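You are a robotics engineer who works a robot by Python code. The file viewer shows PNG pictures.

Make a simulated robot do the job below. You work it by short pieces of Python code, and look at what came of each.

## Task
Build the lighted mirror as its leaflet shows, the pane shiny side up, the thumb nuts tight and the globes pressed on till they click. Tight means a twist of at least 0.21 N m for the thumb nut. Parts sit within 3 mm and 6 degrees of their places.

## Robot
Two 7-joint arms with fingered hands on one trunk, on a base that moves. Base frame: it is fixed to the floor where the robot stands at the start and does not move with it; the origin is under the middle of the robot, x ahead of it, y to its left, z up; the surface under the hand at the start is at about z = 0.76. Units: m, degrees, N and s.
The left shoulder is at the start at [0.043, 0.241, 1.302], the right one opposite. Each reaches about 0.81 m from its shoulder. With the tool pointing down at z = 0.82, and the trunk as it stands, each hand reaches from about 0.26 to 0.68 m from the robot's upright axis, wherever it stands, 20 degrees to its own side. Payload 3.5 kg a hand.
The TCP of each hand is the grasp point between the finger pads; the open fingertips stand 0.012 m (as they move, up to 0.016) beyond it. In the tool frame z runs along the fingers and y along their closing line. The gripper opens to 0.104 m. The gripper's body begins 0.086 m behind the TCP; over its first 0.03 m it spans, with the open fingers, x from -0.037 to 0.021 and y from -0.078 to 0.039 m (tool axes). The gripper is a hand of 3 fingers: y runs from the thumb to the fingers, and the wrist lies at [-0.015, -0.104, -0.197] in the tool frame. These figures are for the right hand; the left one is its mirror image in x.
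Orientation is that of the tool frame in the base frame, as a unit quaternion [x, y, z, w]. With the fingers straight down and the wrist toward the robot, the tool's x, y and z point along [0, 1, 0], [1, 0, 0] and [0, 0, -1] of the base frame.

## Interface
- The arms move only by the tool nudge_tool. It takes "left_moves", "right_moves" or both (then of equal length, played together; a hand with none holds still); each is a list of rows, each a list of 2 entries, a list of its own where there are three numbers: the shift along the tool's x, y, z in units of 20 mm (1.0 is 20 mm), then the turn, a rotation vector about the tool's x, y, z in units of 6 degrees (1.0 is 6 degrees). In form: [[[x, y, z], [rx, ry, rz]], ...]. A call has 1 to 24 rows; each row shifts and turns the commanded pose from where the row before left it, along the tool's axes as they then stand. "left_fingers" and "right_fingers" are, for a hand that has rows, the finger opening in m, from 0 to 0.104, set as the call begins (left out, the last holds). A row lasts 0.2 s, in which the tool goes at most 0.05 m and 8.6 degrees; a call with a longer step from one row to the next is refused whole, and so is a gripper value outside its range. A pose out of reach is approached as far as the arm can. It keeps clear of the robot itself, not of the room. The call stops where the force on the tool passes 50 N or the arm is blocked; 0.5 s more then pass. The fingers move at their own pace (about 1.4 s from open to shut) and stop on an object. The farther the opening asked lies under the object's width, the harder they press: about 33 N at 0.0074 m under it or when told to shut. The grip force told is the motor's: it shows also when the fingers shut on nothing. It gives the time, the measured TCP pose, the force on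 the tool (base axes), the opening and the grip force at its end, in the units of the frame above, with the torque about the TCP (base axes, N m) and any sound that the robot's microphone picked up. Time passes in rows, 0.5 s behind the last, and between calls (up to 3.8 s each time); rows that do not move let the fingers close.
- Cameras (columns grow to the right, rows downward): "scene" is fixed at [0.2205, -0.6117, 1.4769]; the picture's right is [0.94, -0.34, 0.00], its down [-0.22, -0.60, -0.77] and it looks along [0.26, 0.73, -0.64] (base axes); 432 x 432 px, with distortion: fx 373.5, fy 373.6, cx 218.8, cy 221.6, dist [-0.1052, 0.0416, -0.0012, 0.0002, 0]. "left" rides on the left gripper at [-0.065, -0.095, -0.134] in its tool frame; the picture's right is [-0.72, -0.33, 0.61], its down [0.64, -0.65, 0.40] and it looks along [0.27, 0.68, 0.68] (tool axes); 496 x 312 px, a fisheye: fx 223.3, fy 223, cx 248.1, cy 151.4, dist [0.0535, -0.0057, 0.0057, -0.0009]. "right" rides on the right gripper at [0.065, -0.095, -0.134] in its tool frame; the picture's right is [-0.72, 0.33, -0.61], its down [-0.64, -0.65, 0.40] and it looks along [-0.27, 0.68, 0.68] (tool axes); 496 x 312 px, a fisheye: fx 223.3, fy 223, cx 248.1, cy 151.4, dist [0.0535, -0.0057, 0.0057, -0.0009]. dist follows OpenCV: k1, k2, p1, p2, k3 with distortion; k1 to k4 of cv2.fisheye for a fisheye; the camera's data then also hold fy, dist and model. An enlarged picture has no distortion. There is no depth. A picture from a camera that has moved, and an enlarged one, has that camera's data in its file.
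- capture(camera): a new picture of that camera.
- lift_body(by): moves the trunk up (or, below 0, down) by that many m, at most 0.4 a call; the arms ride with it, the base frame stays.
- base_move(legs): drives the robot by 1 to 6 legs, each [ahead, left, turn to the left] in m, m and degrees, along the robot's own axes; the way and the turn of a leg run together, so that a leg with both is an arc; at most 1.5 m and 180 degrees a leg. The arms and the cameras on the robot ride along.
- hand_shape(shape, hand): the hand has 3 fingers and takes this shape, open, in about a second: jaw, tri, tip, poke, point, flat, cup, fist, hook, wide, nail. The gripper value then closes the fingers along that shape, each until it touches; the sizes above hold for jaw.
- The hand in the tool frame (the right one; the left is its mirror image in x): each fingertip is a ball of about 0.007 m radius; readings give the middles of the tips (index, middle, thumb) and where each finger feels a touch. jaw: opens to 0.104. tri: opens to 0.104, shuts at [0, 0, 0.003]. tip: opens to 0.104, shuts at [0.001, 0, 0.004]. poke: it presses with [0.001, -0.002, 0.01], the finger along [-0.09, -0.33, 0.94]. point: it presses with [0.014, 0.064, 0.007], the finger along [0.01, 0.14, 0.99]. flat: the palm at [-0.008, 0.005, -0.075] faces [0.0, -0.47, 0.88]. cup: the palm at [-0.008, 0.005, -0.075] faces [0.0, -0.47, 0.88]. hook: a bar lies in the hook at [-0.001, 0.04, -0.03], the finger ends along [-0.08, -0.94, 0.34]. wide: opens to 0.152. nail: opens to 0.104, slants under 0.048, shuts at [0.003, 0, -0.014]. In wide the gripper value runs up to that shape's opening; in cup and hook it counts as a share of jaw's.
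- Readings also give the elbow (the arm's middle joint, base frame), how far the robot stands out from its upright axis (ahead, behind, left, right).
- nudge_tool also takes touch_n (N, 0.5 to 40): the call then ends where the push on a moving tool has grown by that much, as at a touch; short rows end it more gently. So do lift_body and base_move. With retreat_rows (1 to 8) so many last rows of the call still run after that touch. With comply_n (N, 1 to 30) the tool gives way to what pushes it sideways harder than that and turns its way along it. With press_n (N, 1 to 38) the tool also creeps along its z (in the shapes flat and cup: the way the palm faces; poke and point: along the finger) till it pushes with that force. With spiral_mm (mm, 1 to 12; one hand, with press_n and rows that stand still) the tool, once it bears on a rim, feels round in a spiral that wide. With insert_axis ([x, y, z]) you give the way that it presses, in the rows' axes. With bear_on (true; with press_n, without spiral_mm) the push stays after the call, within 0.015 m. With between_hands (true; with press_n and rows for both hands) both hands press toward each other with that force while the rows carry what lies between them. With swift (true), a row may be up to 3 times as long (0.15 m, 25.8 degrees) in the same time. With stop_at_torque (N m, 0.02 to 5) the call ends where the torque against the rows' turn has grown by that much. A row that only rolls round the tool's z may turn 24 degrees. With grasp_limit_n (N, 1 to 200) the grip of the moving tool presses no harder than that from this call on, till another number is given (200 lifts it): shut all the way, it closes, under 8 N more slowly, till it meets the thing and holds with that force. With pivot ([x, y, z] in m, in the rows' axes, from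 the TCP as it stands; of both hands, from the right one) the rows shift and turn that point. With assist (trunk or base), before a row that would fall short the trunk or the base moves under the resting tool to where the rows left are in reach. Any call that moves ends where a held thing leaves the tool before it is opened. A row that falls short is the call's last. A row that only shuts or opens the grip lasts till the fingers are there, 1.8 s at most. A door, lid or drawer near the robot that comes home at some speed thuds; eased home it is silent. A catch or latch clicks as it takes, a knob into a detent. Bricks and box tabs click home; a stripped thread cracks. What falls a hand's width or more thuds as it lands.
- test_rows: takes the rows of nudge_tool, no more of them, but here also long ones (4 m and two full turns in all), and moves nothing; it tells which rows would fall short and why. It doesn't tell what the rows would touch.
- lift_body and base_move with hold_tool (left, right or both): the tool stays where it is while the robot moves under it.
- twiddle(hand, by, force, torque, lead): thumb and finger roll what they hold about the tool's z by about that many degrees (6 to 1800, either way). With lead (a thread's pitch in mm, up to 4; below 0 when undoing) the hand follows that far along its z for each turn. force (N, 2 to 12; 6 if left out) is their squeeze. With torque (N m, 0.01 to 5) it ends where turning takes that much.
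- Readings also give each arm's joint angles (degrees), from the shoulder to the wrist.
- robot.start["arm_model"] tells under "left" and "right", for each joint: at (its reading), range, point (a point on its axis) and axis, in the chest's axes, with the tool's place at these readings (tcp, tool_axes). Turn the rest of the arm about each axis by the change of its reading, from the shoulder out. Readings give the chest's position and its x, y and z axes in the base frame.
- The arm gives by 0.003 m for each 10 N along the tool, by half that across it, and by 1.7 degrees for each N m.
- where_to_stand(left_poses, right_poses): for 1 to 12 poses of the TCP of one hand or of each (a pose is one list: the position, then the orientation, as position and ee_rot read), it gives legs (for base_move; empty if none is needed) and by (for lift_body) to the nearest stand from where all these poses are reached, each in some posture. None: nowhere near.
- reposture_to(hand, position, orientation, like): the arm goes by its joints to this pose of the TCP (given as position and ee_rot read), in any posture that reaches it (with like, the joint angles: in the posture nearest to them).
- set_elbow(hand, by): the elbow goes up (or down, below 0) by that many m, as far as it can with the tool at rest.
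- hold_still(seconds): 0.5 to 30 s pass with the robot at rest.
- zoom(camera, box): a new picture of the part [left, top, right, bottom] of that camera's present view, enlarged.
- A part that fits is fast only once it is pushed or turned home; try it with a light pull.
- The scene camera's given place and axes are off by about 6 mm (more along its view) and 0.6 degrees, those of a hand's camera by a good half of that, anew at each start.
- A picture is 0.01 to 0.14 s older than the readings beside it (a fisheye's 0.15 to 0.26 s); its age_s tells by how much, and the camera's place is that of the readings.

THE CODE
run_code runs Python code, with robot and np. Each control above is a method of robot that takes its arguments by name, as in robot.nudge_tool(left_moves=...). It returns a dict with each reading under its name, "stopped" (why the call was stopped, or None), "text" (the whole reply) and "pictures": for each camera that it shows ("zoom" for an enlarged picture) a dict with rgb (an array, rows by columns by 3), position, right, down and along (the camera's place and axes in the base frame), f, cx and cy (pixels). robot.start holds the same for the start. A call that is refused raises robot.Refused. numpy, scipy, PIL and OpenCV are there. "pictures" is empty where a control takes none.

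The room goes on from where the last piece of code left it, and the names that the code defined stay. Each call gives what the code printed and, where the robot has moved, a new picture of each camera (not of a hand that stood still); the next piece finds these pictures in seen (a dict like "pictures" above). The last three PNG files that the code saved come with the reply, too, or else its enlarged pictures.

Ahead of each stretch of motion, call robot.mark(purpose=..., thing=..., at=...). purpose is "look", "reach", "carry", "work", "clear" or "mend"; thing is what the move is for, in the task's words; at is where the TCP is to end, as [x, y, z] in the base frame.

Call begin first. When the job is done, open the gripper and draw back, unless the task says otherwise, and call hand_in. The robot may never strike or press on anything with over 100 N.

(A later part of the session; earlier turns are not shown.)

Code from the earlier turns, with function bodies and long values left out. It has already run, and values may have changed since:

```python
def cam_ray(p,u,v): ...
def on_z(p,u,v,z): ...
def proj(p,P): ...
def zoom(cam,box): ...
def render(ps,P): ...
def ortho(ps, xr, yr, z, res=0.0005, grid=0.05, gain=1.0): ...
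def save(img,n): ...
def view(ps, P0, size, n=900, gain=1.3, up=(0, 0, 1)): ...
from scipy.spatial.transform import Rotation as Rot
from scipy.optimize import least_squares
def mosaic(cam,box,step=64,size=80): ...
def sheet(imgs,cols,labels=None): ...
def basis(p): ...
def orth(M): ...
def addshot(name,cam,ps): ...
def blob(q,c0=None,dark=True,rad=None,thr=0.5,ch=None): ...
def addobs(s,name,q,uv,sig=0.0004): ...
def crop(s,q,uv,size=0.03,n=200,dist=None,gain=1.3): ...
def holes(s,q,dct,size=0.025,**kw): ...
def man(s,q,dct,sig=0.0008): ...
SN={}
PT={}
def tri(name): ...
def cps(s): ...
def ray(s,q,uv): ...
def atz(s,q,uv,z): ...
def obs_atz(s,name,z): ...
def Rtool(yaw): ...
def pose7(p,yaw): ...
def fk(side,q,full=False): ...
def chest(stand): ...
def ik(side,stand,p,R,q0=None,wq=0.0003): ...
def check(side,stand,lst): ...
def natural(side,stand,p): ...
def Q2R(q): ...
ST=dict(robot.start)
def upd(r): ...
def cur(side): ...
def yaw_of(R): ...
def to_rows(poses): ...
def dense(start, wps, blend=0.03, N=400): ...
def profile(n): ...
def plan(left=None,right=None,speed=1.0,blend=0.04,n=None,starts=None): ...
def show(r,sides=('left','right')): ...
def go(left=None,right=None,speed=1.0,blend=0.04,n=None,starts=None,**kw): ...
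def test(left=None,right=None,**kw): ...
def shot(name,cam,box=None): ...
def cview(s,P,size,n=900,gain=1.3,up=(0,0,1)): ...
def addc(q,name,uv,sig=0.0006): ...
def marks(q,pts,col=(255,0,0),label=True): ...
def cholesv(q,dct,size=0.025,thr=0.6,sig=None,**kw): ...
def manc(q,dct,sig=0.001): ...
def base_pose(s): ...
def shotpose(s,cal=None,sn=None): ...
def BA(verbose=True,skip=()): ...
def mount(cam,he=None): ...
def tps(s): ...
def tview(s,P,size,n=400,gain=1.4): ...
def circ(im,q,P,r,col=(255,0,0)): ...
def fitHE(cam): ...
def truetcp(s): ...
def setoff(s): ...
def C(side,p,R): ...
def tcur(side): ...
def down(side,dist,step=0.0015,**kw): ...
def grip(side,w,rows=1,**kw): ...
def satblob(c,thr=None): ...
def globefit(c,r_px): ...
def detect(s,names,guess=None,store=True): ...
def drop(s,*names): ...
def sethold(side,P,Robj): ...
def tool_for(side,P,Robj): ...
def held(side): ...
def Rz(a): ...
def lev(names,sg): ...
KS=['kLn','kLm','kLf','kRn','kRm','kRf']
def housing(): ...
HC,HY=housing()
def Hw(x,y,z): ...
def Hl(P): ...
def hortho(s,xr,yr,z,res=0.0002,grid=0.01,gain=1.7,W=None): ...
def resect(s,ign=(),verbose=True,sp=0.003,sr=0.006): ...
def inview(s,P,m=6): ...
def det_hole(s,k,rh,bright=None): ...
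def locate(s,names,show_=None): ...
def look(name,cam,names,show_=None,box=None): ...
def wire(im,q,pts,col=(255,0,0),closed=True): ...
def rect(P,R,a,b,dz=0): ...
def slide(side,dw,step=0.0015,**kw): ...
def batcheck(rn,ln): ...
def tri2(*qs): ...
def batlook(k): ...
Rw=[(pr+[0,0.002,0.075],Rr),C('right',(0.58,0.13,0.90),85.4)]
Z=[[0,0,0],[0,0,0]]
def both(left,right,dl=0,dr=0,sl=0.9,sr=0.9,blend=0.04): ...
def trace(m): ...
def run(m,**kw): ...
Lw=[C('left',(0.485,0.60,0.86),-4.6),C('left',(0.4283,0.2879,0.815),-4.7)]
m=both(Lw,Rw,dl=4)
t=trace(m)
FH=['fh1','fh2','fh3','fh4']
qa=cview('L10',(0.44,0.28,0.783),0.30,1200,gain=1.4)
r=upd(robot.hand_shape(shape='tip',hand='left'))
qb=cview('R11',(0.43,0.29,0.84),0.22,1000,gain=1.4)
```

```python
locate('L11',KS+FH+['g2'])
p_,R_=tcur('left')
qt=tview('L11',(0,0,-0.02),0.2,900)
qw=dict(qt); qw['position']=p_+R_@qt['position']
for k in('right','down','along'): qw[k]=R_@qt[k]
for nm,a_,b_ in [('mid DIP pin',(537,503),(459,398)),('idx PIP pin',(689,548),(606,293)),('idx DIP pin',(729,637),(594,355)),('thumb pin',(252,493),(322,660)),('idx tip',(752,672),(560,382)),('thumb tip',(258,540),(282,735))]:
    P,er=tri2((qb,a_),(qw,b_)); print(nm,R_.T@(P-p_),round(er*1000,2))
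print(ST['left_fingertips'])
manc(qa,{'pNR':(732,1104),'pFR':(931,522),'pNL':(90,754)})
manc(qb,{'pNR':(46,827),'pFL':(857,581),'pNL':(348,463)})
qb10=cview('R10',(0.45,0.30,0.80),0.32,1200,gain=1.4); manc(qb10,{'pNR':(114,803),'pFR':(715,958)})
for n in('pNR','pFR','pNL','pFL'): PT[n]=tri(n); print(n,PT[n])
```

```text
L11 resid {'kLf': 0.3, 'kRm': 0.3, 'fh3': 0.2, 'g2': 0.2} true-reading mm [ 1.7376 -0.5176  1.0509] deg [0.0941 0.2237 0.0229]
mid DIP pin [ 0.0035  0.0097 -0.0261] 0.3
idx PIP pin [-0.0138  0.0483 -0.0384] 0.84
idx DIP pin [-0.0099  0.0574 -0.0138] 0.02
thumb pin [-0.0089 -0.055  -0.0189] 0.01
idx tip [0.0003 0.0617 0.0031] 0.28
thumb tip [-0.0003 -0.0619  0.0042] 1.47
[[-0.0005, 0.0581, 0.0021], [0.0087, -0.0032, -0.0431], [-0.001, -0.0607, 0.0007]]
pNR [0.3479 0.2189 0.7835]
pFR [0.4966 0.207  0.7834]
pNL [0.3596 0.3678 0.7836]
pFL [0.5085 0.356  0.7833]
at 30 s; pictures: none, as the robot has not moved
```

```python
PCn=np.mean([PT[n] for n in('pNR','pFR','pNL','pFL')],0); PY=-4.55; PW=0.1493; print(PCn)
def Ry(a): return Rot.from_euler('y',a,degrees=True).as_matrix()
def Rx(a): return Rot.from_euler('x',a,degrees=True).as_matrix()
def pane_hands(c,yaw,gap,zb):
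    out={}
    for side,sg,roll,y0 in(('left',1,12,-90),('right',-1,-8,90)):
        R=Rz(yaw)@Ry(roll)@Rtool(y0); ball=np.array([c[0],c[1],zb])+Rz(yaw)@np.array([sg*(PW/2+0.007+gap),0,0])
        out[side]=(ball-R@np.array([0,0,0.0035]),R)
    return out
A=pane_hands(PCn,PY,0.008,0.805); B=pane_hands(PCn,PY,0.008,0.7795); Cc=pane_hands(PCn,PY,0,0.825); D=pane_hands(HC,HY,0,0.825); E_=pane_hands(HC,HY,0,0.785)
Lw=[C('left',*A['left'])]
Rw=[C('right',(0.37,0.16,0.86),Rz(PY)@Ry(-4)@Rtool(90)),C('right',*A['right'])]
m=both(Lw,Rw,dr=4); print(len(m['left_moves']))
def longrows(side,seq):
    return to_rows([C(side,*A[side])]+[C(side,*x[side]) for x in seq])
m2={k:m[k]+longrows(k[:-6],[B,Cc,D,E_]) for k in m}
print(robot.test_rows(**m2)['text'])
```

```text
[0.4282 0.2874 0.7835]
15
every row is in reach
left fingertips at the last pose, as now bent (base frame): [[0.524, 0.476, 0.786], [0.547, 0.536, 0.829], [0.534, 0.594, 0.785]]
right fingertips at the last pose, as now bent (base frame): [[0.364, 0.599, 0.782], [0.381, 0.599, 0.784], [0.361, 0.496, 0.783]]
at 30 s; pictures: scene
```

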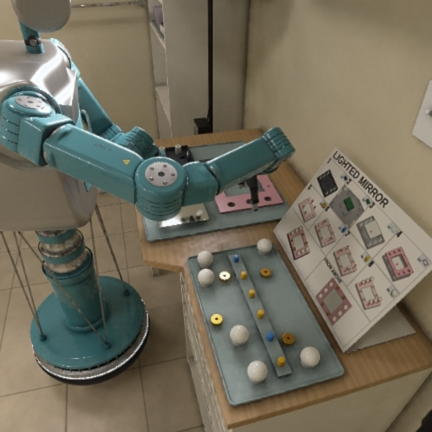

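```python
r=upd(robot.hand_shape(shape='tip',hand='right'))
m=both(Lw,Rw,dr=4); m={k:v+[Z,Z] for k,v in m.items()}
r=run(m,left_fingers=0.030,right_fingers=0.030); print(ST['left_fingertips'],ST['right_fingertips'])
shot('L12','left',[130,0,496,312]); shot('R12','right',[0,0,380,312])
locate('L12',KS+FH+['g2','g1']); locate('R12',KS+FH)
qa=cview('L12',(0.44,0.28,0.783),0.30,1100,gain=1.4); save(marks(qa,PT),'a.png')
qb=cview('R12',(0.42,0.32,0.783),0.32,1100,gain=1.4); save(marks(qb,PT),'b.png')
```

```text
t 34.4 stopped: None
  left [0.5179 0.2815 0.806 ] yaw -94.9 tilt 11.71 F [-0.2, -0.8, 0.5] M [0.01, -0.01, -0.03] w 0.0294 g 0.0 q [62.2, 0.0, -56.4, 57.2, 76.3, -74.3, -45.3]
  right [0.3355 0.2972 0.8079] yaw 85.3 tilt 7.69 F [-0.4, -0.6, -0.7] M [-0.02, -0.06, -0.02] w 0.0306 g 0.1 q [49.6, 48.5, -77.1, 134.1, 49.4, -55.6, -12.3]
  | left_mean force: [0.01, 0.37, -0.62]
  | right_mean force: [0.17, -0.18, -0.32]
  | left joints allow a turn about the tool's z of: [20.0, -140.0]
  | right joints allow a turn about the tool's z of: [40.0, -190.0]
[[0.0001, 0.0209, 0.004], [0.0092, -0.0039, -0.0465], [0.0003, -0.0229, 0.003]] [[0.0002, 0.0224, 0.003], [-0.0094, -0.0038, -0.0468], [-0.0001, -0.0232, 0.0034]]
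L12 cam in tool [-0.0649 -0.0941 -0.1334] [0.2693 0.6836 0.6783] [-0.7179 -0.3269  0.6145]
R12 cam in tool [ 0.0633 -0.0949 -0.1353] [-0.2693  0.685   0.6769] [-0.7169  0.3268 -0.6159]
L12 resid {'fh1': 0.5, 'g2': 1.2, 'g1': 1.5} true-reading mm [1.273  3.1121 2.7284] deg [0.6619 0.0976 0.2222]
R12 resid {'fh2': 0.1, 'fh3': 0.1} true-reading mm [ 1.9145 -0.3139 -0.3139] deg [-0.202  -0.1308  0.022 ]
at 34 s; pictures: scene, right, left, a.png, b.png
```

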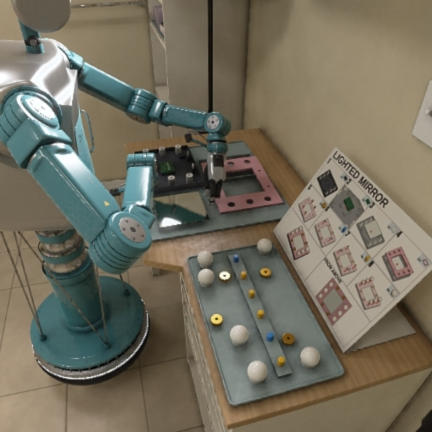

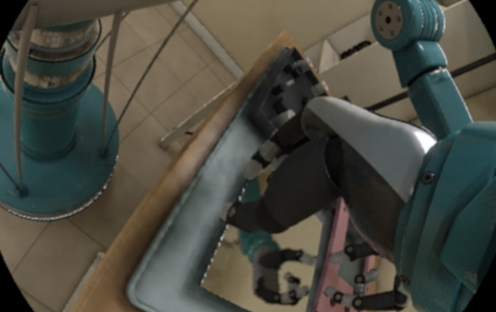

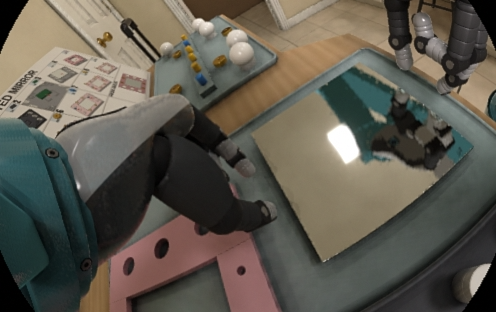

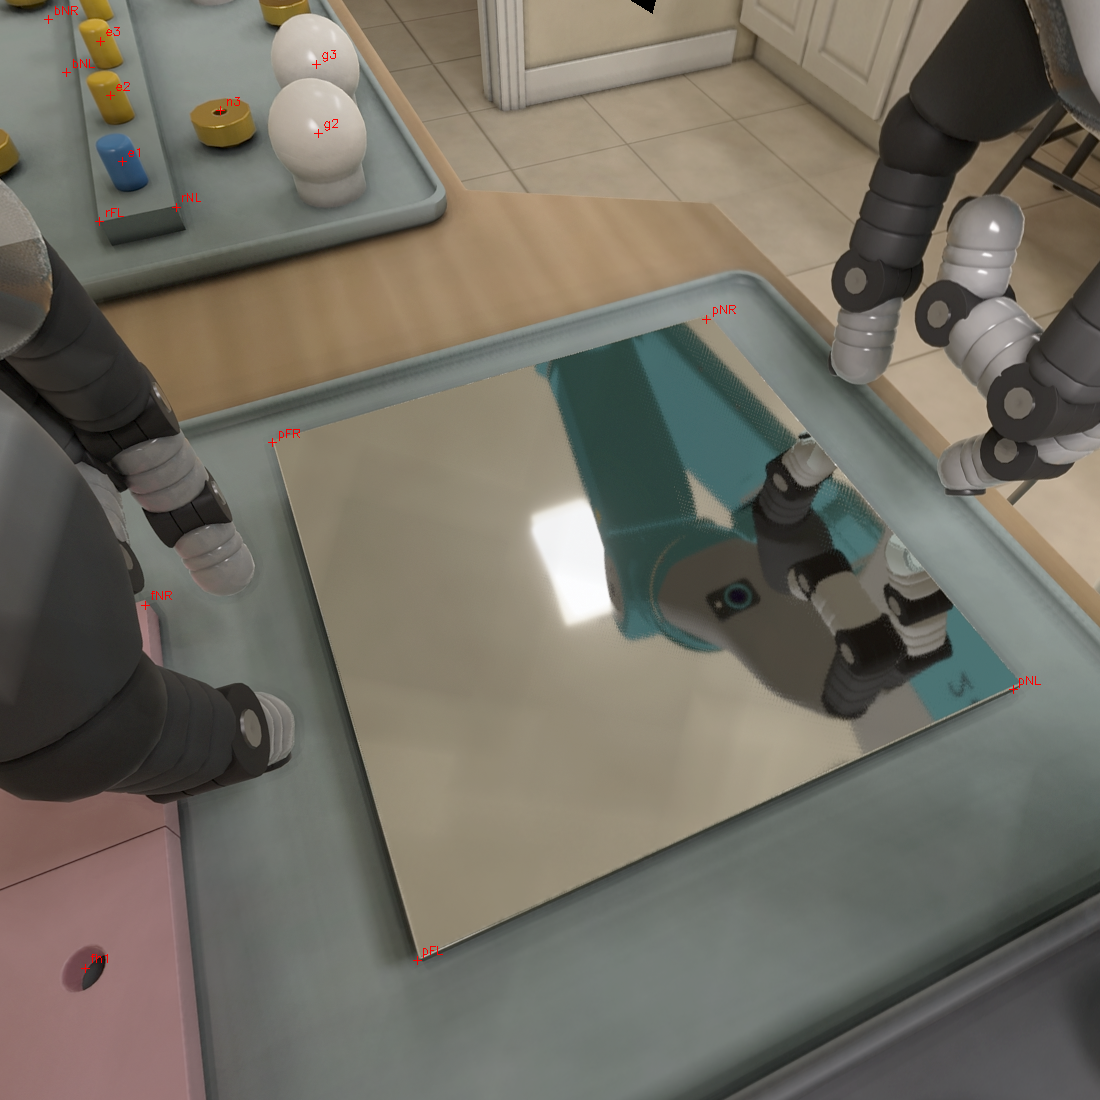

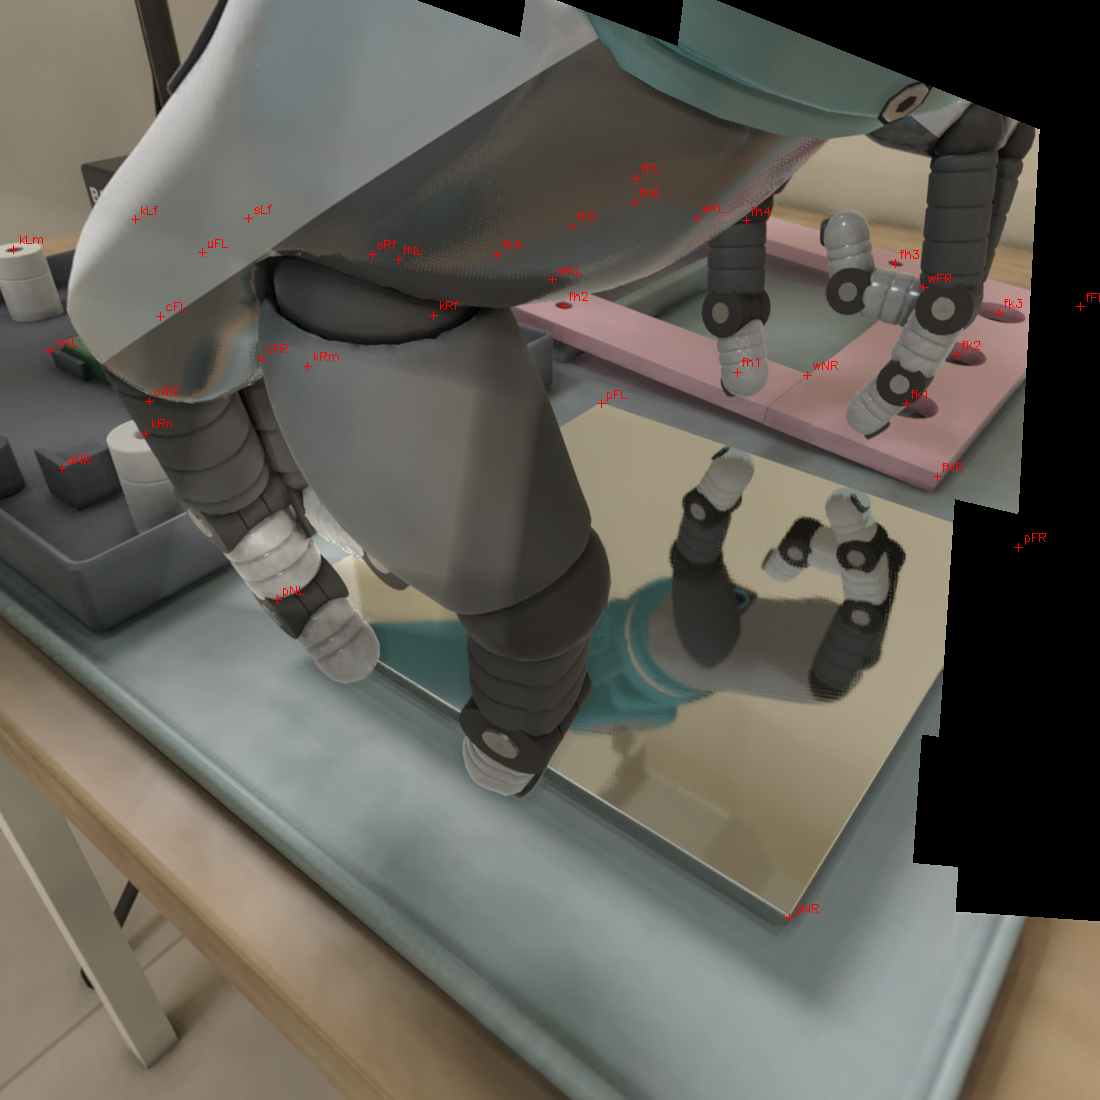

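```python
manc(qa,{'pFR':(274,442),'pNR':(708,318),'pNL':(1019,686),'pFL':(420,959)},0.0012); drop('L12','g1'); resect('L12')
manc(qb,{'pNR':(789,914),'pFL':(602,404),'kLm':(13,249)},0.0012); resect('R12')
def recor(q):
    s=q['shot']; o,R=shotpose(s); D=R@q['corr'].T; q2=dict(q); q2['position']=o; q2['corr']=R
    for k in('right','down','along'): q2[k]=D@q[k]
    return q2
qa=recor(qa); qb=recor(qb)
p_,R_=tcur('left')
for nm,a_,b_ in [('thumb pin',(720,312),(251,727)),('idx DIP pin',(898,384),(222,500)),('idx PIP pin',(943,308),(160,402)),('idx tip',(866,415),(226,567)),('thumb tip',(743,374),(270,728))]:
    P,er=tri2((qb,a_),(qa,b_)); print(nm,R_.T@(P-p_),round(er*1000,2))
p_,R_=tcur('right')
for nm,a_,b_ in [('R idx tip',(349,650),(960,470)),('R thumb tip',(500,760),(861,357))]:
    P,er=tri2((qb,a_),(qa,b_)); print(nm,R_.T@(P-p_),round(er*1000,2))
print('leg foot',on_z(qb,150,1062,0.0),on_z(qb,178,1040,0.0))
for s in('left','right'): print(s,tcur(s)[0],A[s][0],np.degrees(Rot.from_matrix(tcur(s)[1]@A[s][1].T).as_rotvec()))
```

```text
L12 resid {'fh1': 0.7, 'g2': 1.1, 'pFR': 1.3, 'pNR': 1.2, 'pNL': 0.5, 'pFL': 0.4} true-reading mm [1.8007 2.6947 1.6379] deg [0.3923 0.1355 0.0665]
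R12 resid {'fh2': 0.4, 'fh3': 0.3, 'pNR': 0.5, 'pFL': 1.4, 'kLm': 0.8} true-reading mm [ 1.6219 -0.4605 -0.5408] deg [-0.1189 -0.1733  0.022 ]
thumb pin [-0.0079 -0.0316 -0.0153] 0.35
idx DIP pin [-0.0071  0.031  -0.0074] 0.43
idx PIP pin [-0.01    0.0376 -0.0323] 0.01
idx tip [0.0005 0.0228 0.0059] 0.37
thumb tip [-0.002  -0.0216  0.0045] 0.4
R idx tip [-0.0018  0.023   0.0047] 0.45
R thumb tip [ 0.0008 -0.0228  0.0046] 0.49
leg foot [ 0.3702  0.7694 -0.    ] [0.3994 0.7639 0.    ]
left [0.5197 0.2842 0.8076] [0.5183 0.2802 0.8084] [ 0.2078 -0.138  -0.3214]
right [0.3371 0.2967 0.8074] [0.3383 0.2945 0.8085] [-0.1216  0.1374 -0.14  ]
at 34 s; pictures: none, as the robot has not moved
```

```python
B=pane_hands(PCn,PY,0.005,0.780)
m=plan(left=[C('left',*B['left'])],right=[C('right',*B['right'])],n=4); m={k:v+[Z,Z] for k,v in m.items()}
r=run(m,left_fingers=0.017,right_fingers=0.017); print(ST['left_fingertips'],ST['right_fingertips'])
shot('L13','left',[130,0,496,312]); shot('R13','right',[0,0,440,312]); SN['L13']=SN['L12'].copy(); SN['R13']=SN['R12'].copy()
locate('L13',KS+FH+['g2']); locate('R13',KS+FH)
qa=cview('L13',(0.44,0.29,0.783),0.28,1100,gain=1.4); save(marks(qa,PT),'a.png')
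qb=cview('R13',(0.40,0.30,0.783),0.28,1100,gain=1.4); save(marks(qb,PT),'b.png')
```

```text
t 35.8 stopped: None
  left [0.5131 0.2784 0.7805] yaw -94.1 tilt 11.60 F [-0.2, -0.2, 0.2] M [0.0, 0.02, -0.01] w 0.0166 g 0.1 q [60.4, -1.1, -56.9, 54.6, 75.2, -71.8, -47.2]
  right [0.3421 0.293  0.7848] yaw 85.4 tilt 8.03 F [-0.4, -1.0, 0.5] M [0.01, 0.05, 0.03] w 0.015 g 0.0 q [47.7, 48.8, -78.2, 130.1, 48.9, -51.2, -15.9]
  | left_mean force: [0.03, -0.37, 0.22]
  | right_mean force: [0.23, -0.15, -0.03]
  | left joints allow a turn about the tool's z of: [20.0, -130.0]
  | right joints allow a turn about the tool's z of: [70.0, -200.0]
[[0.0005, 0.0153, 0.0037], [0.0092, -0.0039, -0.0465], [-0.0001, -0.0164, 0.0032]] [[0.0009, 0.0137, 0.0026], [-0.0097, -0.0037, -0.0478], [-0.0006, -0.0137, 0.0018]]
L13 cam in tool [-0.0651 -0.0951 -0.1355] [0.2658 0.6827 0.6807] [-0.7206 -0.3283  0.6107]
R13 cam in tool [ 0.0652 -0.0948 -0.1353] [-0.2695  0.6828  0.6791] [-0.7198  0.3257 -0.6131]
L13 resid {'fh1': 0.1, 'g2': 0.1} true-reading mm [1.7554 1.9721 3.5145] deg [ 0.3547  0.0314 -0.1729]
no landmarks
no landmarks
at 36 s; pictures: scene, right, left, a.png, b.png
```

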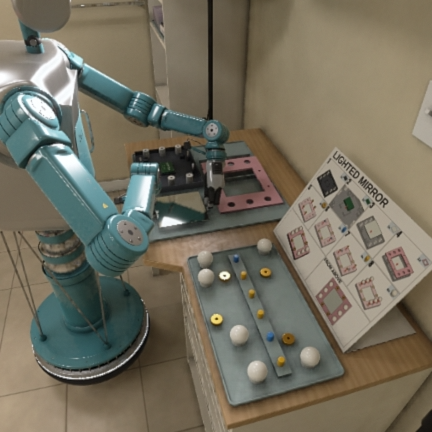

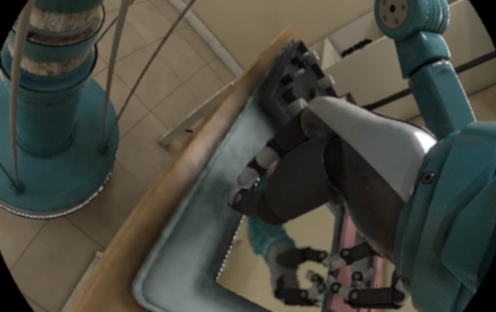

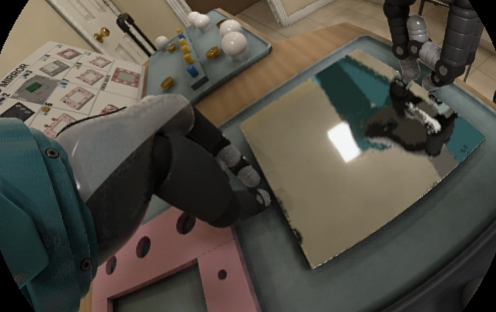

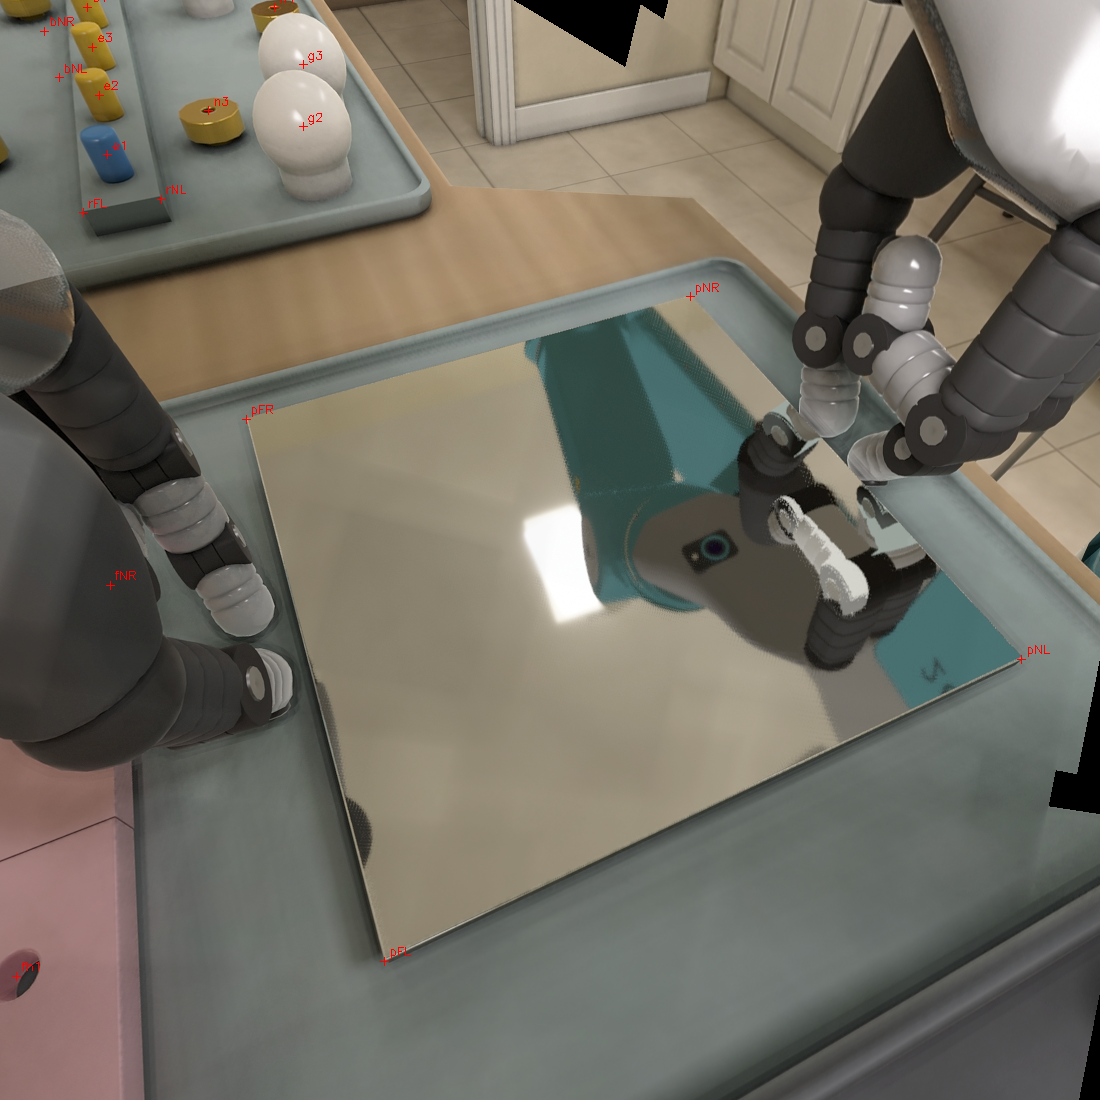

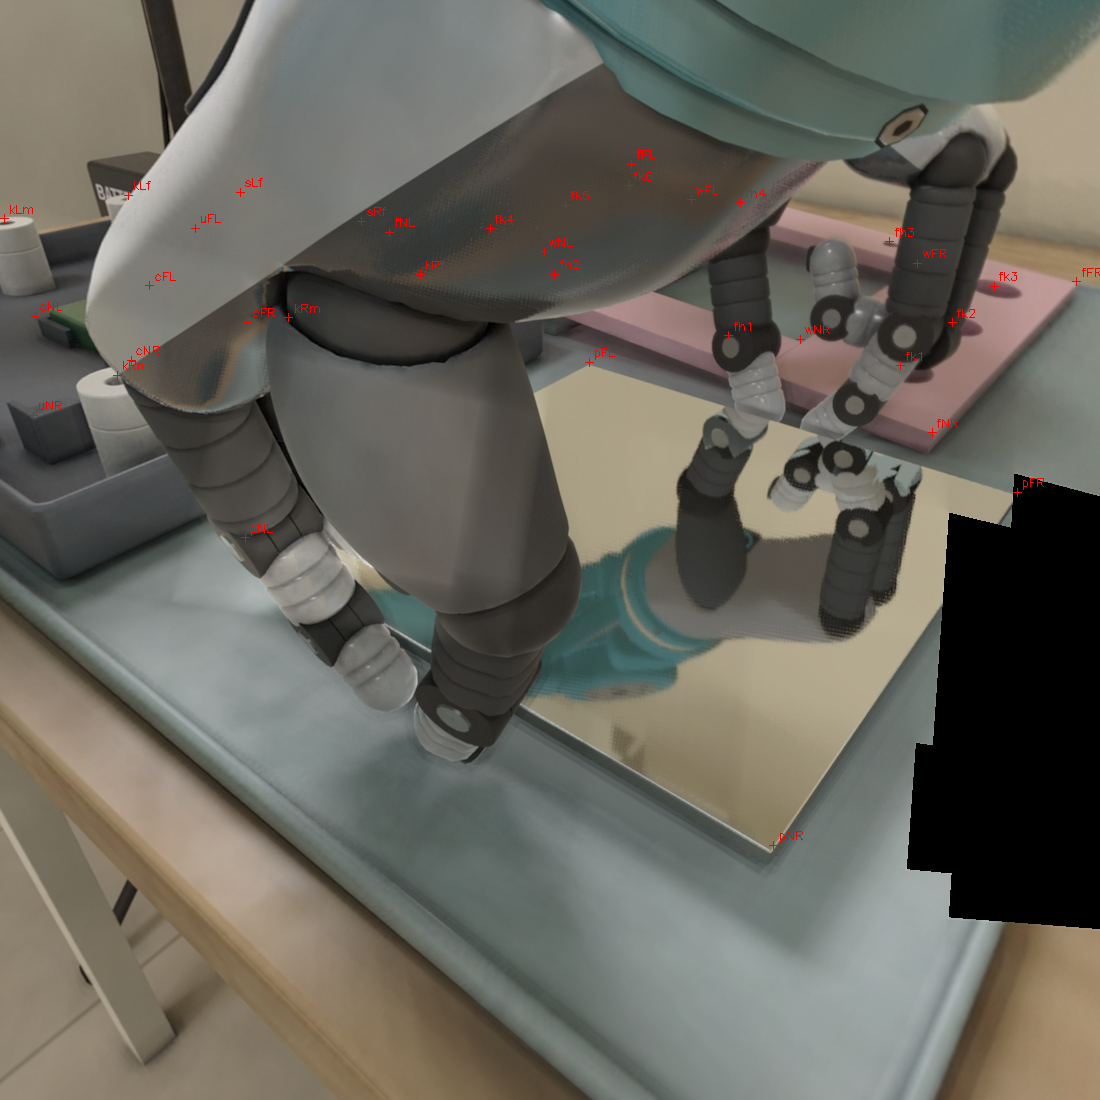

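```python
manc(qa,{'pFR':(247,419),'pNR':(691,295),'pNL':(1021,658),'pFL':(385,959)},0.0012); resect('L13')
manc(qb,{'pNR':(771,851),'pFL':(589,368),'kLm':(6,222),'fNR':(931,437),'fFR':(1076,286)},0.0012); resect('R13')
def Pl(P): return Rz(-PY)@(np.array(P)-[PCn[0],PCn[1],0])
def tips(side,f=lambda x:x):
    p_,R_=tcur(side); return np.array([f(p_+R_@np.array(t)) for t in ST[side+'_fingertips']])
print(tips('left',Pl)); print(tips('right',Pl))
```

```text
L13 resid {'fh1': 0.6, 'g2': 0.4, 'pFR': 0.8, 'pNR': 1.4, 'pNL': 0.5, 'pFL': 0.9} true-reading mm [1.8864 2.0114 3.4954] deg [ 0.3319 -0.0008 -0.1799]
R13 resid {'pNR': 0.2, 'pFL': 1.0, 'kLm': 0.4, 'fNR': 0.5, 'fFR': 0.3} true-reading mm [-0.4043 -0.7604  0.6108] deg [-0.1838 -0.0457 -0.1037]
[[ 0.0869 -0.0154  0.7802]
 [ 0.1055  0.0037  0.8277]
 [ 0.0863  0.0163  0.781 ]]
[[-0.0871  0.0117  0.7828]
 [-0.0837 -0.006   0.8341]
 [-0.0858 -0.0157  0.7837]]
at 36 s; pictures: none, as the robot has not moved
```

```python
def rel(side,dw,n):
    R=cur(side)[1]; u=np.diff(profile(n)); return [[list(map(float,R.T@np.array(dw)*k/0.02)),[0,0,0]] for k in u]
m={'left_moves':rel('left',Rz(PY)@[-0.003,-0.0003,-0.0005],3),'right_moves':rel('right',Rz(PY)@[0.003,0.002,-0.0033],3)}
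r=run(m)
r=run({'left_moves':[Z]*5,'right_moves':[Z]*5},press_n=7,between_hands=True); print(r['text'])
```

```text
t 36.8 stopped: None
  left [0.5088 0.2786 0.7823] yaw -94.1 tilt 11.60 F [0.5, -0.2, 0.1] M [0.0, 0.05, -0.01] w 0.0174 g 0.1 q [59.8, -0.6, -57.1, 56.1, 74.9, -71.7, -46.3]
  right [0.344  0.2944 0.7815] yaw 85.4 tilt 8.03 F [-0.5, -0.1, -0.4] M [0.02, -0.01, -0.04] w 0.0163 g 0.1 q [47.8, 48.2, -78.3, 129.0, 49.2, -50.9, -16.4]
  | right_touch: [-, -, [-0.0065, -0.0171, 0.0022]]
  | left joints allow a turn about the tool's z of: [20.0, -130.0]
  | right joints allow a turn about the tool's z of: [70.0, -200.0]
t 38.5 stopped: None
  left [0.5053 0.2792 0.7827] yaw -94.4 tilt 11.38 F [6.3, -0.5, 0.3] M [0.0, -0.01, -0.01] w 0.0171 g 0.0 q [59.1, 0.3, -57.3, 58.4, 74.3, -71.7, -45.1]
  right [0.3468 0.2946 0.7793] yaw 85.3 tilt 7.68 F [-6.0, 0.3, 0.6] M [-0.02, 0.01, 0.0] w 0.013 g 3.2 q [48.2, 47.8, -78.3, 128.0, 50.2, -50.7, -17.1]
  | left_mean force: [4.53, -0.53, -0.49]
  | left_touch: [[-0.0054, 0.0167, 0.0034], -, [-0.0045, -0.017, 0.0037]]
  | right_mean force: [-4.25, -0.1, -0.41]
  | right_touch: [[-0.0022, 0.0056, -0.0003], -, [-0.0019, -0.0082, -0.0015]]
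  | left joints allow a turn about the tool's z of: [20.0, -140.0]
  | right joints allow a turn about the tool's z of: [70.0, -200.0]
time_s: 38.5
left_position: [0.5053, 0.2792, 0.7827]
left_ee_rot: [0.994, -0.038, -0.099, -0.004]
left_force: [6.3, -0.5, 0.3]
left_mean force: [4.53, -0.53, -0.49]
left_moment: [0.0, -0.01, -0.01]
left_grip_width: 0.0171
left_gripper_force: 0.0
left_shape: tip
left_fingertips: [[-0.0002, 0.016, 0.0043], [0.0092, -0.0039, -0.0465], [0.0016, -0.0167, 0.0031]]
left_touch: [[-0.0054, 0.0167, 0.0034], -, [-0.0045, -0.017, 0.0037]]
left_joint angles: [59.1, 0.3, -57.3, 58.4, 74.3, -71.7, -45.1]
left_elbow: [0.3776, 0.5827, 0.9922]
right_position: [0.3468, 0.2946, 0.7793]
right_ee_rot: [0.041, 0.997, 0.0, 0.067]
right_force: [-6.0, 0.3, 0.6]
right_mean force: [-4.25, -0.1, -0.41]
right_moment: [-0.02, 0.01, 0.0]
right_grip_width: 0.013
right_gripper_force: 3.2
right_shape: tip
right_fingertips: [[0.0023, 0.0052, 0.0026], [-0.0088, -0.0037, -0.0529], [0.0035, -0.0065, 0.0018]]
right_touch: [[-0.0022, 0.0056, -0.0003], -, [-0.0019, -0.0082, -0.0015]]
right_joint angles: [48.2, 47.8, -78.3, 128.0, 50.2, -50.7, -17.1]
right_elbow: [0.2212, -0.0671, 1.0018]
left joints allow a turn about the tool's z of: [20.0, -140.0]
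right joints allow a turn about the tool's z of: [70.0, -200.0]
trunk travel left (down, up): [-0.268, 0.486]
robot x, y, heading: [0.0389, 0.3975, -5.3]
stands out: [0.58, 0.24, 0.305, 0.511]
chest position: [0.0968, 0.3912, 1.1734]
chest axes: [[0.984, -0.089, -0.1546], [0.0901, 0.9959, 0.0], [0.154, -0.014, 0.988]]
at 39 s; pictures: scene, right, left
```

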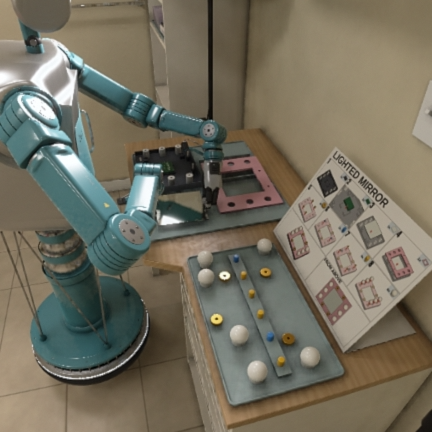

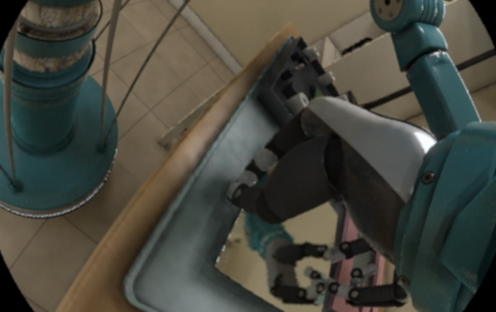

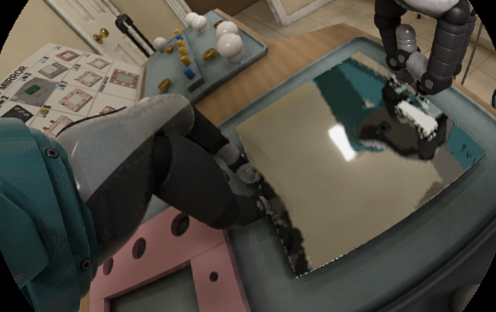

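```python
shot('L14','left',[130,0,496,312]); shot('R14','right',[0,0,440,312]); SN['L14']=SN['L13'].copy(); SN['R14']=SN['R13'].copy()
locate('L14',KS+FH+['g2','e1','e2']); 
qa=cview('L14',(0.44,0.29,0.783),0.28,1100,gain=1.4); save(marks(qa,PT),'a.png')
qb=cview('R14',(0.40,0.30,0.783),0.28,1100,gain=1.4); save(marks(qb,PT),'b.png')
save(sheet([cview('L14',tcur('right')[0],0.07,600,gain=1.4)['rgb'],cview('R14',tcur('right')[0],0.07,600,gain=1.4)['rgb']],2),'c.png')
```

```text
L14 cam in tool [-0.0639 -0.0968 -0.133 ] [0.2688 0.6842 0.678 ] [-0.7202 -0.3247  0.6131]
R14 cam in tool [ 0.0614 -0.0952 -0.136 ] [-0.2701  0.6848  0.6768] [-0.718   0.3251 -0.6155]
L14 resid {'fh1': 0.1, 'g2': 0.6, 'e1': 3.1, 'e2': 16.4} true-reading mm [0.1066 4.0509 4.8555] deg [1.3264 0.0881 0.7589]
at 39 s; pictures: a.png, b.png, c.png
```

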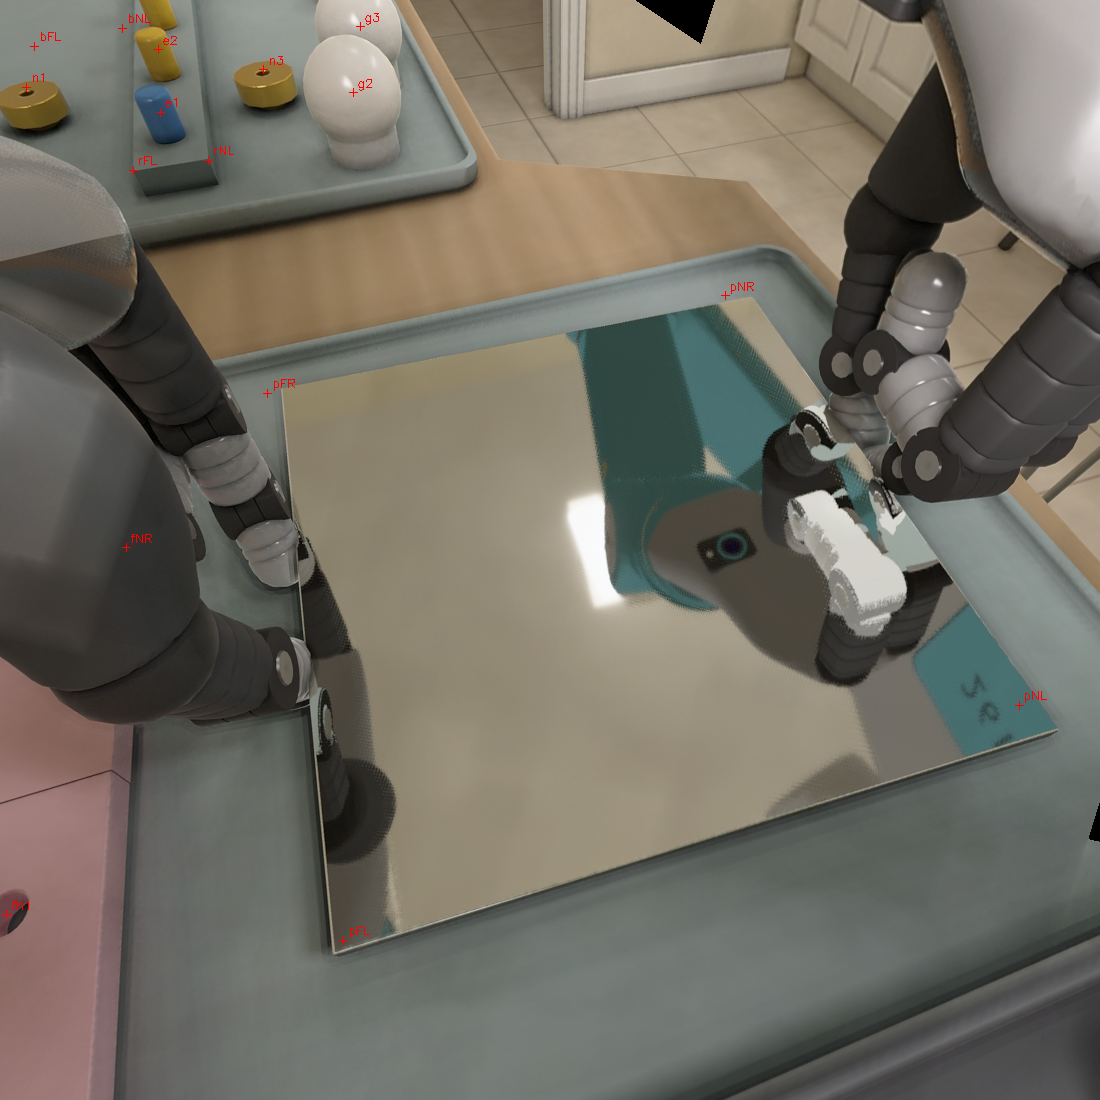

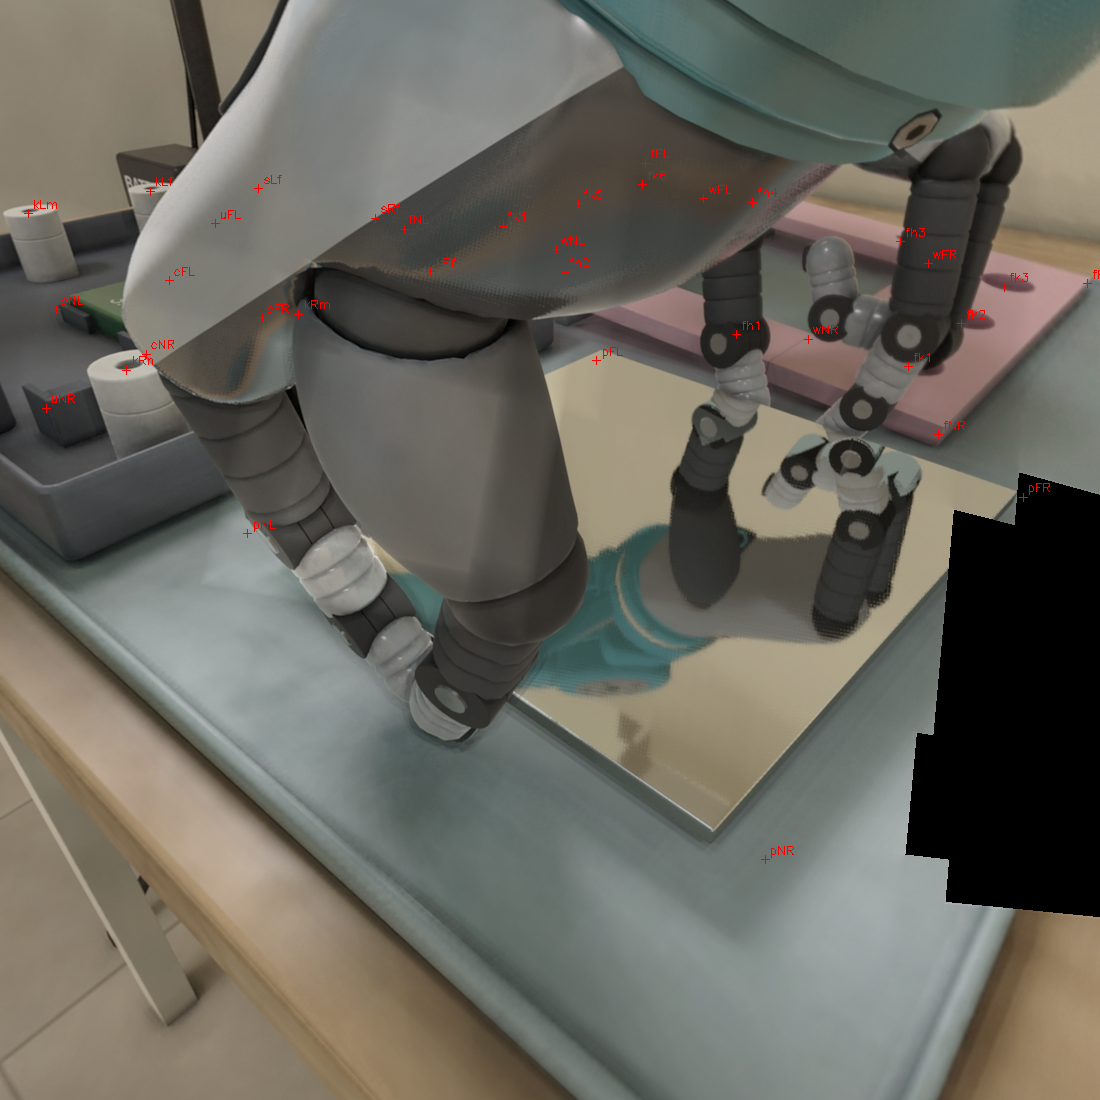

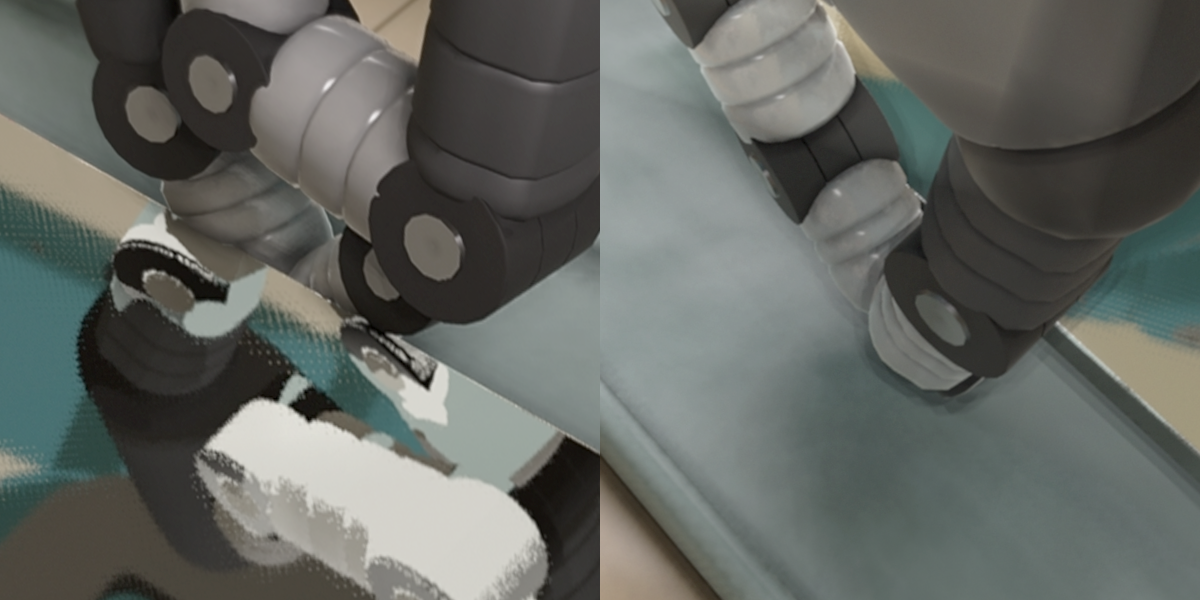

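```python
drop('L14','e1','e2'); manc(qa,{'n1':(27,94),'n3':(263,73),'rFL':(136,170),'rNL':(209,160)},0.0015); resect('L14')
manc(qb,{'kLm':(27,210),'kRn':(128,364),'fNR':(939,431),'fk3':(1008,281),'kLf':(153,188)},0.0012); resect('R14')
qa=recor(qa); qb=recor(qb)
def fitrect(obs,a,b,x0,zprior=None):
    # obs: list of (q,corner signs,uv)
    def f(x):
        R=Rot.from_euler('xyz',x[3:],degrees=True).as_matrix(); res=[]
        for q,(sx,sy),uv in obs:
            P=x[:3]+R@np.array([sx*a/2,sy*b/2,0]); dd=cam_ray(q,*uv); res+=list(np.cross(P-q['position'],dd)/0.0003)
        res+=[x[3]/3,x[4]/3]
        return res
    r=least_squares(f,x0,x_scale=[.001]*3+[.5]*3); print('fit resid mm',np.round(np.linalg.norm(r.fun[:-2].reshape(-1,3),axis=1)*0.3,2))
    return r.x[:3],Rot.from_euler('xyz',r.x[3:],degrees=True).as_matrix()
def eul(R): return Rot.from_matrix(R).as_euler('xyz',degrees=True)
P,R=fitrect([(qa,(1,-1),(281,390)),(qa,(-1,-1),(753,297)),(qa,(-1,1),(1056,729)),(qa,(1,1),(333,951)),(qb,(-1,-1),(713,830)),(qb,(1,1),(586,355))],PW,PW,[*PCn,0,0,PY]); print(P,eul(R))
def Pl2(X): return R.T@(X-P)
print(tips('left',Pl2),tips('right',Pl2))
```

```text
L14 resid {'fh1': 0.2, 'g2': 0.7, 'n1': 0.3, 'n3': 0.1, 'rFL': 2.4, 'rNL': 0.8} true-reading mm [2.6802 2.9817 0.5264] deg [ 0.2325 -0.02    0.1466]
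R14 resid {'kLm': 1.7, 'kRn': 0.9, 'fNR': 1.4, 'fk3': 1.3, 'kLf': 1.5} true-reading mm [ 2.69   -1.4009  1.2904] deg [-0.0678 -0.0094  0.1034]
fit resid mm [0.34 0.56 0.59 2.94 0.56 3.01]
[0.4285 0.2935 0.7833] [-0.79   -0.2364 -6.5199]
[[ 0.0798 -0.0182 -0.0049]
 [ 0.0984  0.0016  0.0434]
 [ 0.0805  0.0145 -0.0035]] [[-0.0806 -0.0041 -0.0053]
 [-0.0765 -0.0139  0.051 ]
 [-0.0815 -0.0158 -0.0049]]
at 39 s; pictures: none, as the robot has not moved
```

```python
def rigid(P0,R0,wps,n=None,speed=0.5,blend=0.03,pad=0):
    at,L_=dense((np.array(P0),R0),wps,blend)
    if n is None:
        n=1
        while np.diff(profile(n)).max()*L_>speed: n+=1
    m={}
    for side in('left','right'):
        p,Rr=tcur(side); t=R0.T@(p-P0); Rl=R0.T@Rr
        m[side+'_moves']=to_rows([(a+b@t,b@Rl) for a,b in map(at,profile(n))])+[Z]*pad
    return m
PANE=(P.copy(),R.copy())
robot.mark(purpose='carry',thing='pane',at=[0.3647,0.5467,0.785])
m=rigid(P,R,[(P+[0,0,0.05],R)],n=7,pad=1)
r=run(m,press_n=7,between_hands=True); print(ST['left_fingertips'],ST['right_fingertips'])
```

```text
t 40.5 stopped: None
  left [0.5074 0.2801 0.8309] yaw -94.4 tilt 11.38 F [7.9, 0.9, -0.8] M [-0.01, 0.04, -0.07] w 0.0176 g 0.0 q [62.0, 1.9, -55.8, 65.5, 74.7, -76.4, -38.6]
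  right [0.3473 0.2941 0.83  ] yaw 85.4 tilt 7.68 F [-8.1, 0.1, -0.4] M [0.06, 0.01, -0.01] w 0.0154 g 0.9 q [52.9, 49.1, -75.0, 134.6, 55.1, -56.7, -13.4]
  | left_touch: [[-0.0054, 0.0165, 0.0038], -, [-0.0063, -0.0167, 0.0031]]
  | right_touch: [[-0.0041, 0.0115, 0.0005], -, [-0.0029, -0.0139, 0.0011]]
  | left joints allow a turn about the tool's z of: [30.0, -140.0]
  | right joints allow a turn about the tool's z of: [40.0, -200.0]
[[-0.0002, 0.016, 0.0043], [0.0092, -0.0039, -0.0465], [0.0006, -0.0172, 0.0029]] [[0.0016, 0.0112, 0.0036], [-0.0075, -0.0041, -0.0493], [0.0027, -0.0117, 0.0016]]
at 40 s; pictures: scene, right, left
```

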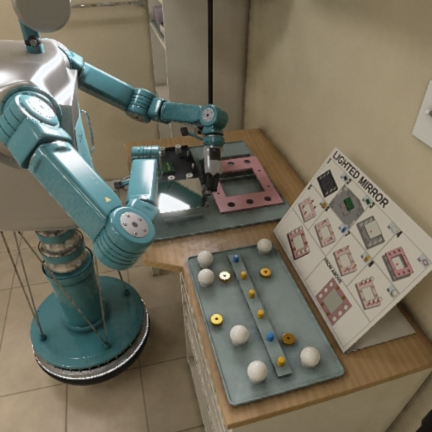

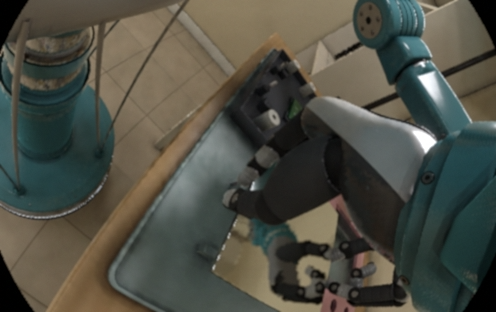

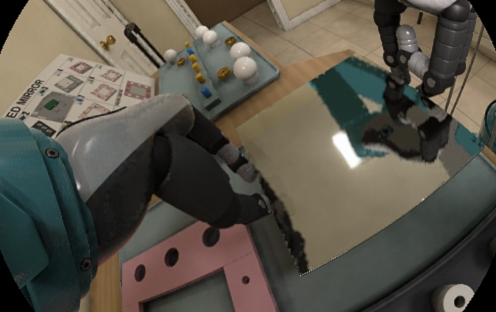

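```python
P1=P+[0,0,0.05]
m=rigid(P1,R,[((HC[0],HC[1],0.8335),Rz(HY)@Rz(-0.0))],speed=0.55,pad=2)
# keep the tilt as it is; only yaw is corrected
m=rigid(P1,R,[((HC[0],HC[1],0.8335),Rz(HY+6.5)@R)],speed=0.55,pad=2); print(len(m['left_moves'])); print(robot.test_rows(**m)['text'])
r=run(m,press_n=7,between_hands=True); print(ST['left_fingertips'],ST['right_fingertips'])
shot('L15','left',[100,0,496,312]); shot('R15','right',[0,0,440,312])
locate('L15',KS+FH); locate('R15',KS+FH)
qa=cview('L15',(0.445,0.53,0.81),0.30,1200,gain=1.6); save(marks(qa,PT),'a.png')
qb=cview('R15',(0.43,0.53,0.81),0.32,1200,gain=1.6); save(marks(qb,PT),'b.png')
```

```text
14
every row is in reach
left fingertips at the last pose, as now bent (base frame): [[0.522, 0.513, 0.826], [0.542, 0.532, 0.874], [0.523, 0.546, 0.827]]
right fingertips at the last pose, as now bent (base frame): [[0.37, 0.548, 0.827], [0.371, 0.533, 0.88], [0.367, 0.525, 0.828]]
t 43.7 stopped: None
  left [0.5271 0.5292 0.831 ] yaw -92.4 tilt 11.25 F [7.0, 0.3, -1.4] M [0.0, 0.0, -0.09] w 0.0164 g 0.0 q [51.7, 35.4, -42.3, 83.6, 88.0, -86.0, -52.8]
  right [0.3658 0.5375 0.8299] yaw 87.1 tilt 7.80 F [-7.3, -1.0, -1.9] M [0.02, 0.02, 0.02] w 0.0159 g 0.9 q [56.0, -0.5, -80.6, 102.8, 41.0, -68.6, -0.9]
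  | left_mean force: [7.3, -0.06, -1.09]
  | left_touch: [[-0.0051, 0.0146, 0.0051], -, [-0.0061, -0.0166, 0.0037]]
  | right_mean force: [-7.11, 0.25, -1.03]
  | right_touch: [[-0.0042, 0.0133, -0.0005], -, [-0.0031, -0.0136, 0.0019]]
  | left joints allow a turn about the tool's z of: [120.0, -120.0]
  | right joints allow a turn about the tool's z of: [40.0, -80.0]
[[0.0007, 0.0152, 0.0044], [0.0092, -0.0039, -0.0465], [0.0006, -0.0172, 0.0029]] [[0.0008, 0.0115, 0.0029], [-0.0075, -0.0041, -0.0493], [0.0028, -0.0132, 0.0037]]
L15 cam in tool [-0.0654 -0.0959 -0.1326] [0.2685 0.6829 0.6794] [-0.7202 -0.326   0.6124]
R15 cam in tool [ 0.0621 -0.0952 -0.1359] [-0.2706  0.6843  0.6771] [-0.7203  0.3228 -0.614 ]
L15 resid {'kLm': 0.1, 'kRm': 0.4, 'kRf': 0.4} true-reading mm [0.7029 1.8857 0.4902] deg [ 0.2498 -0.1731  0.0733]
no landmarks
no landmarks
at 44 s; pictures: scene, right, left, a.png, b.png
```

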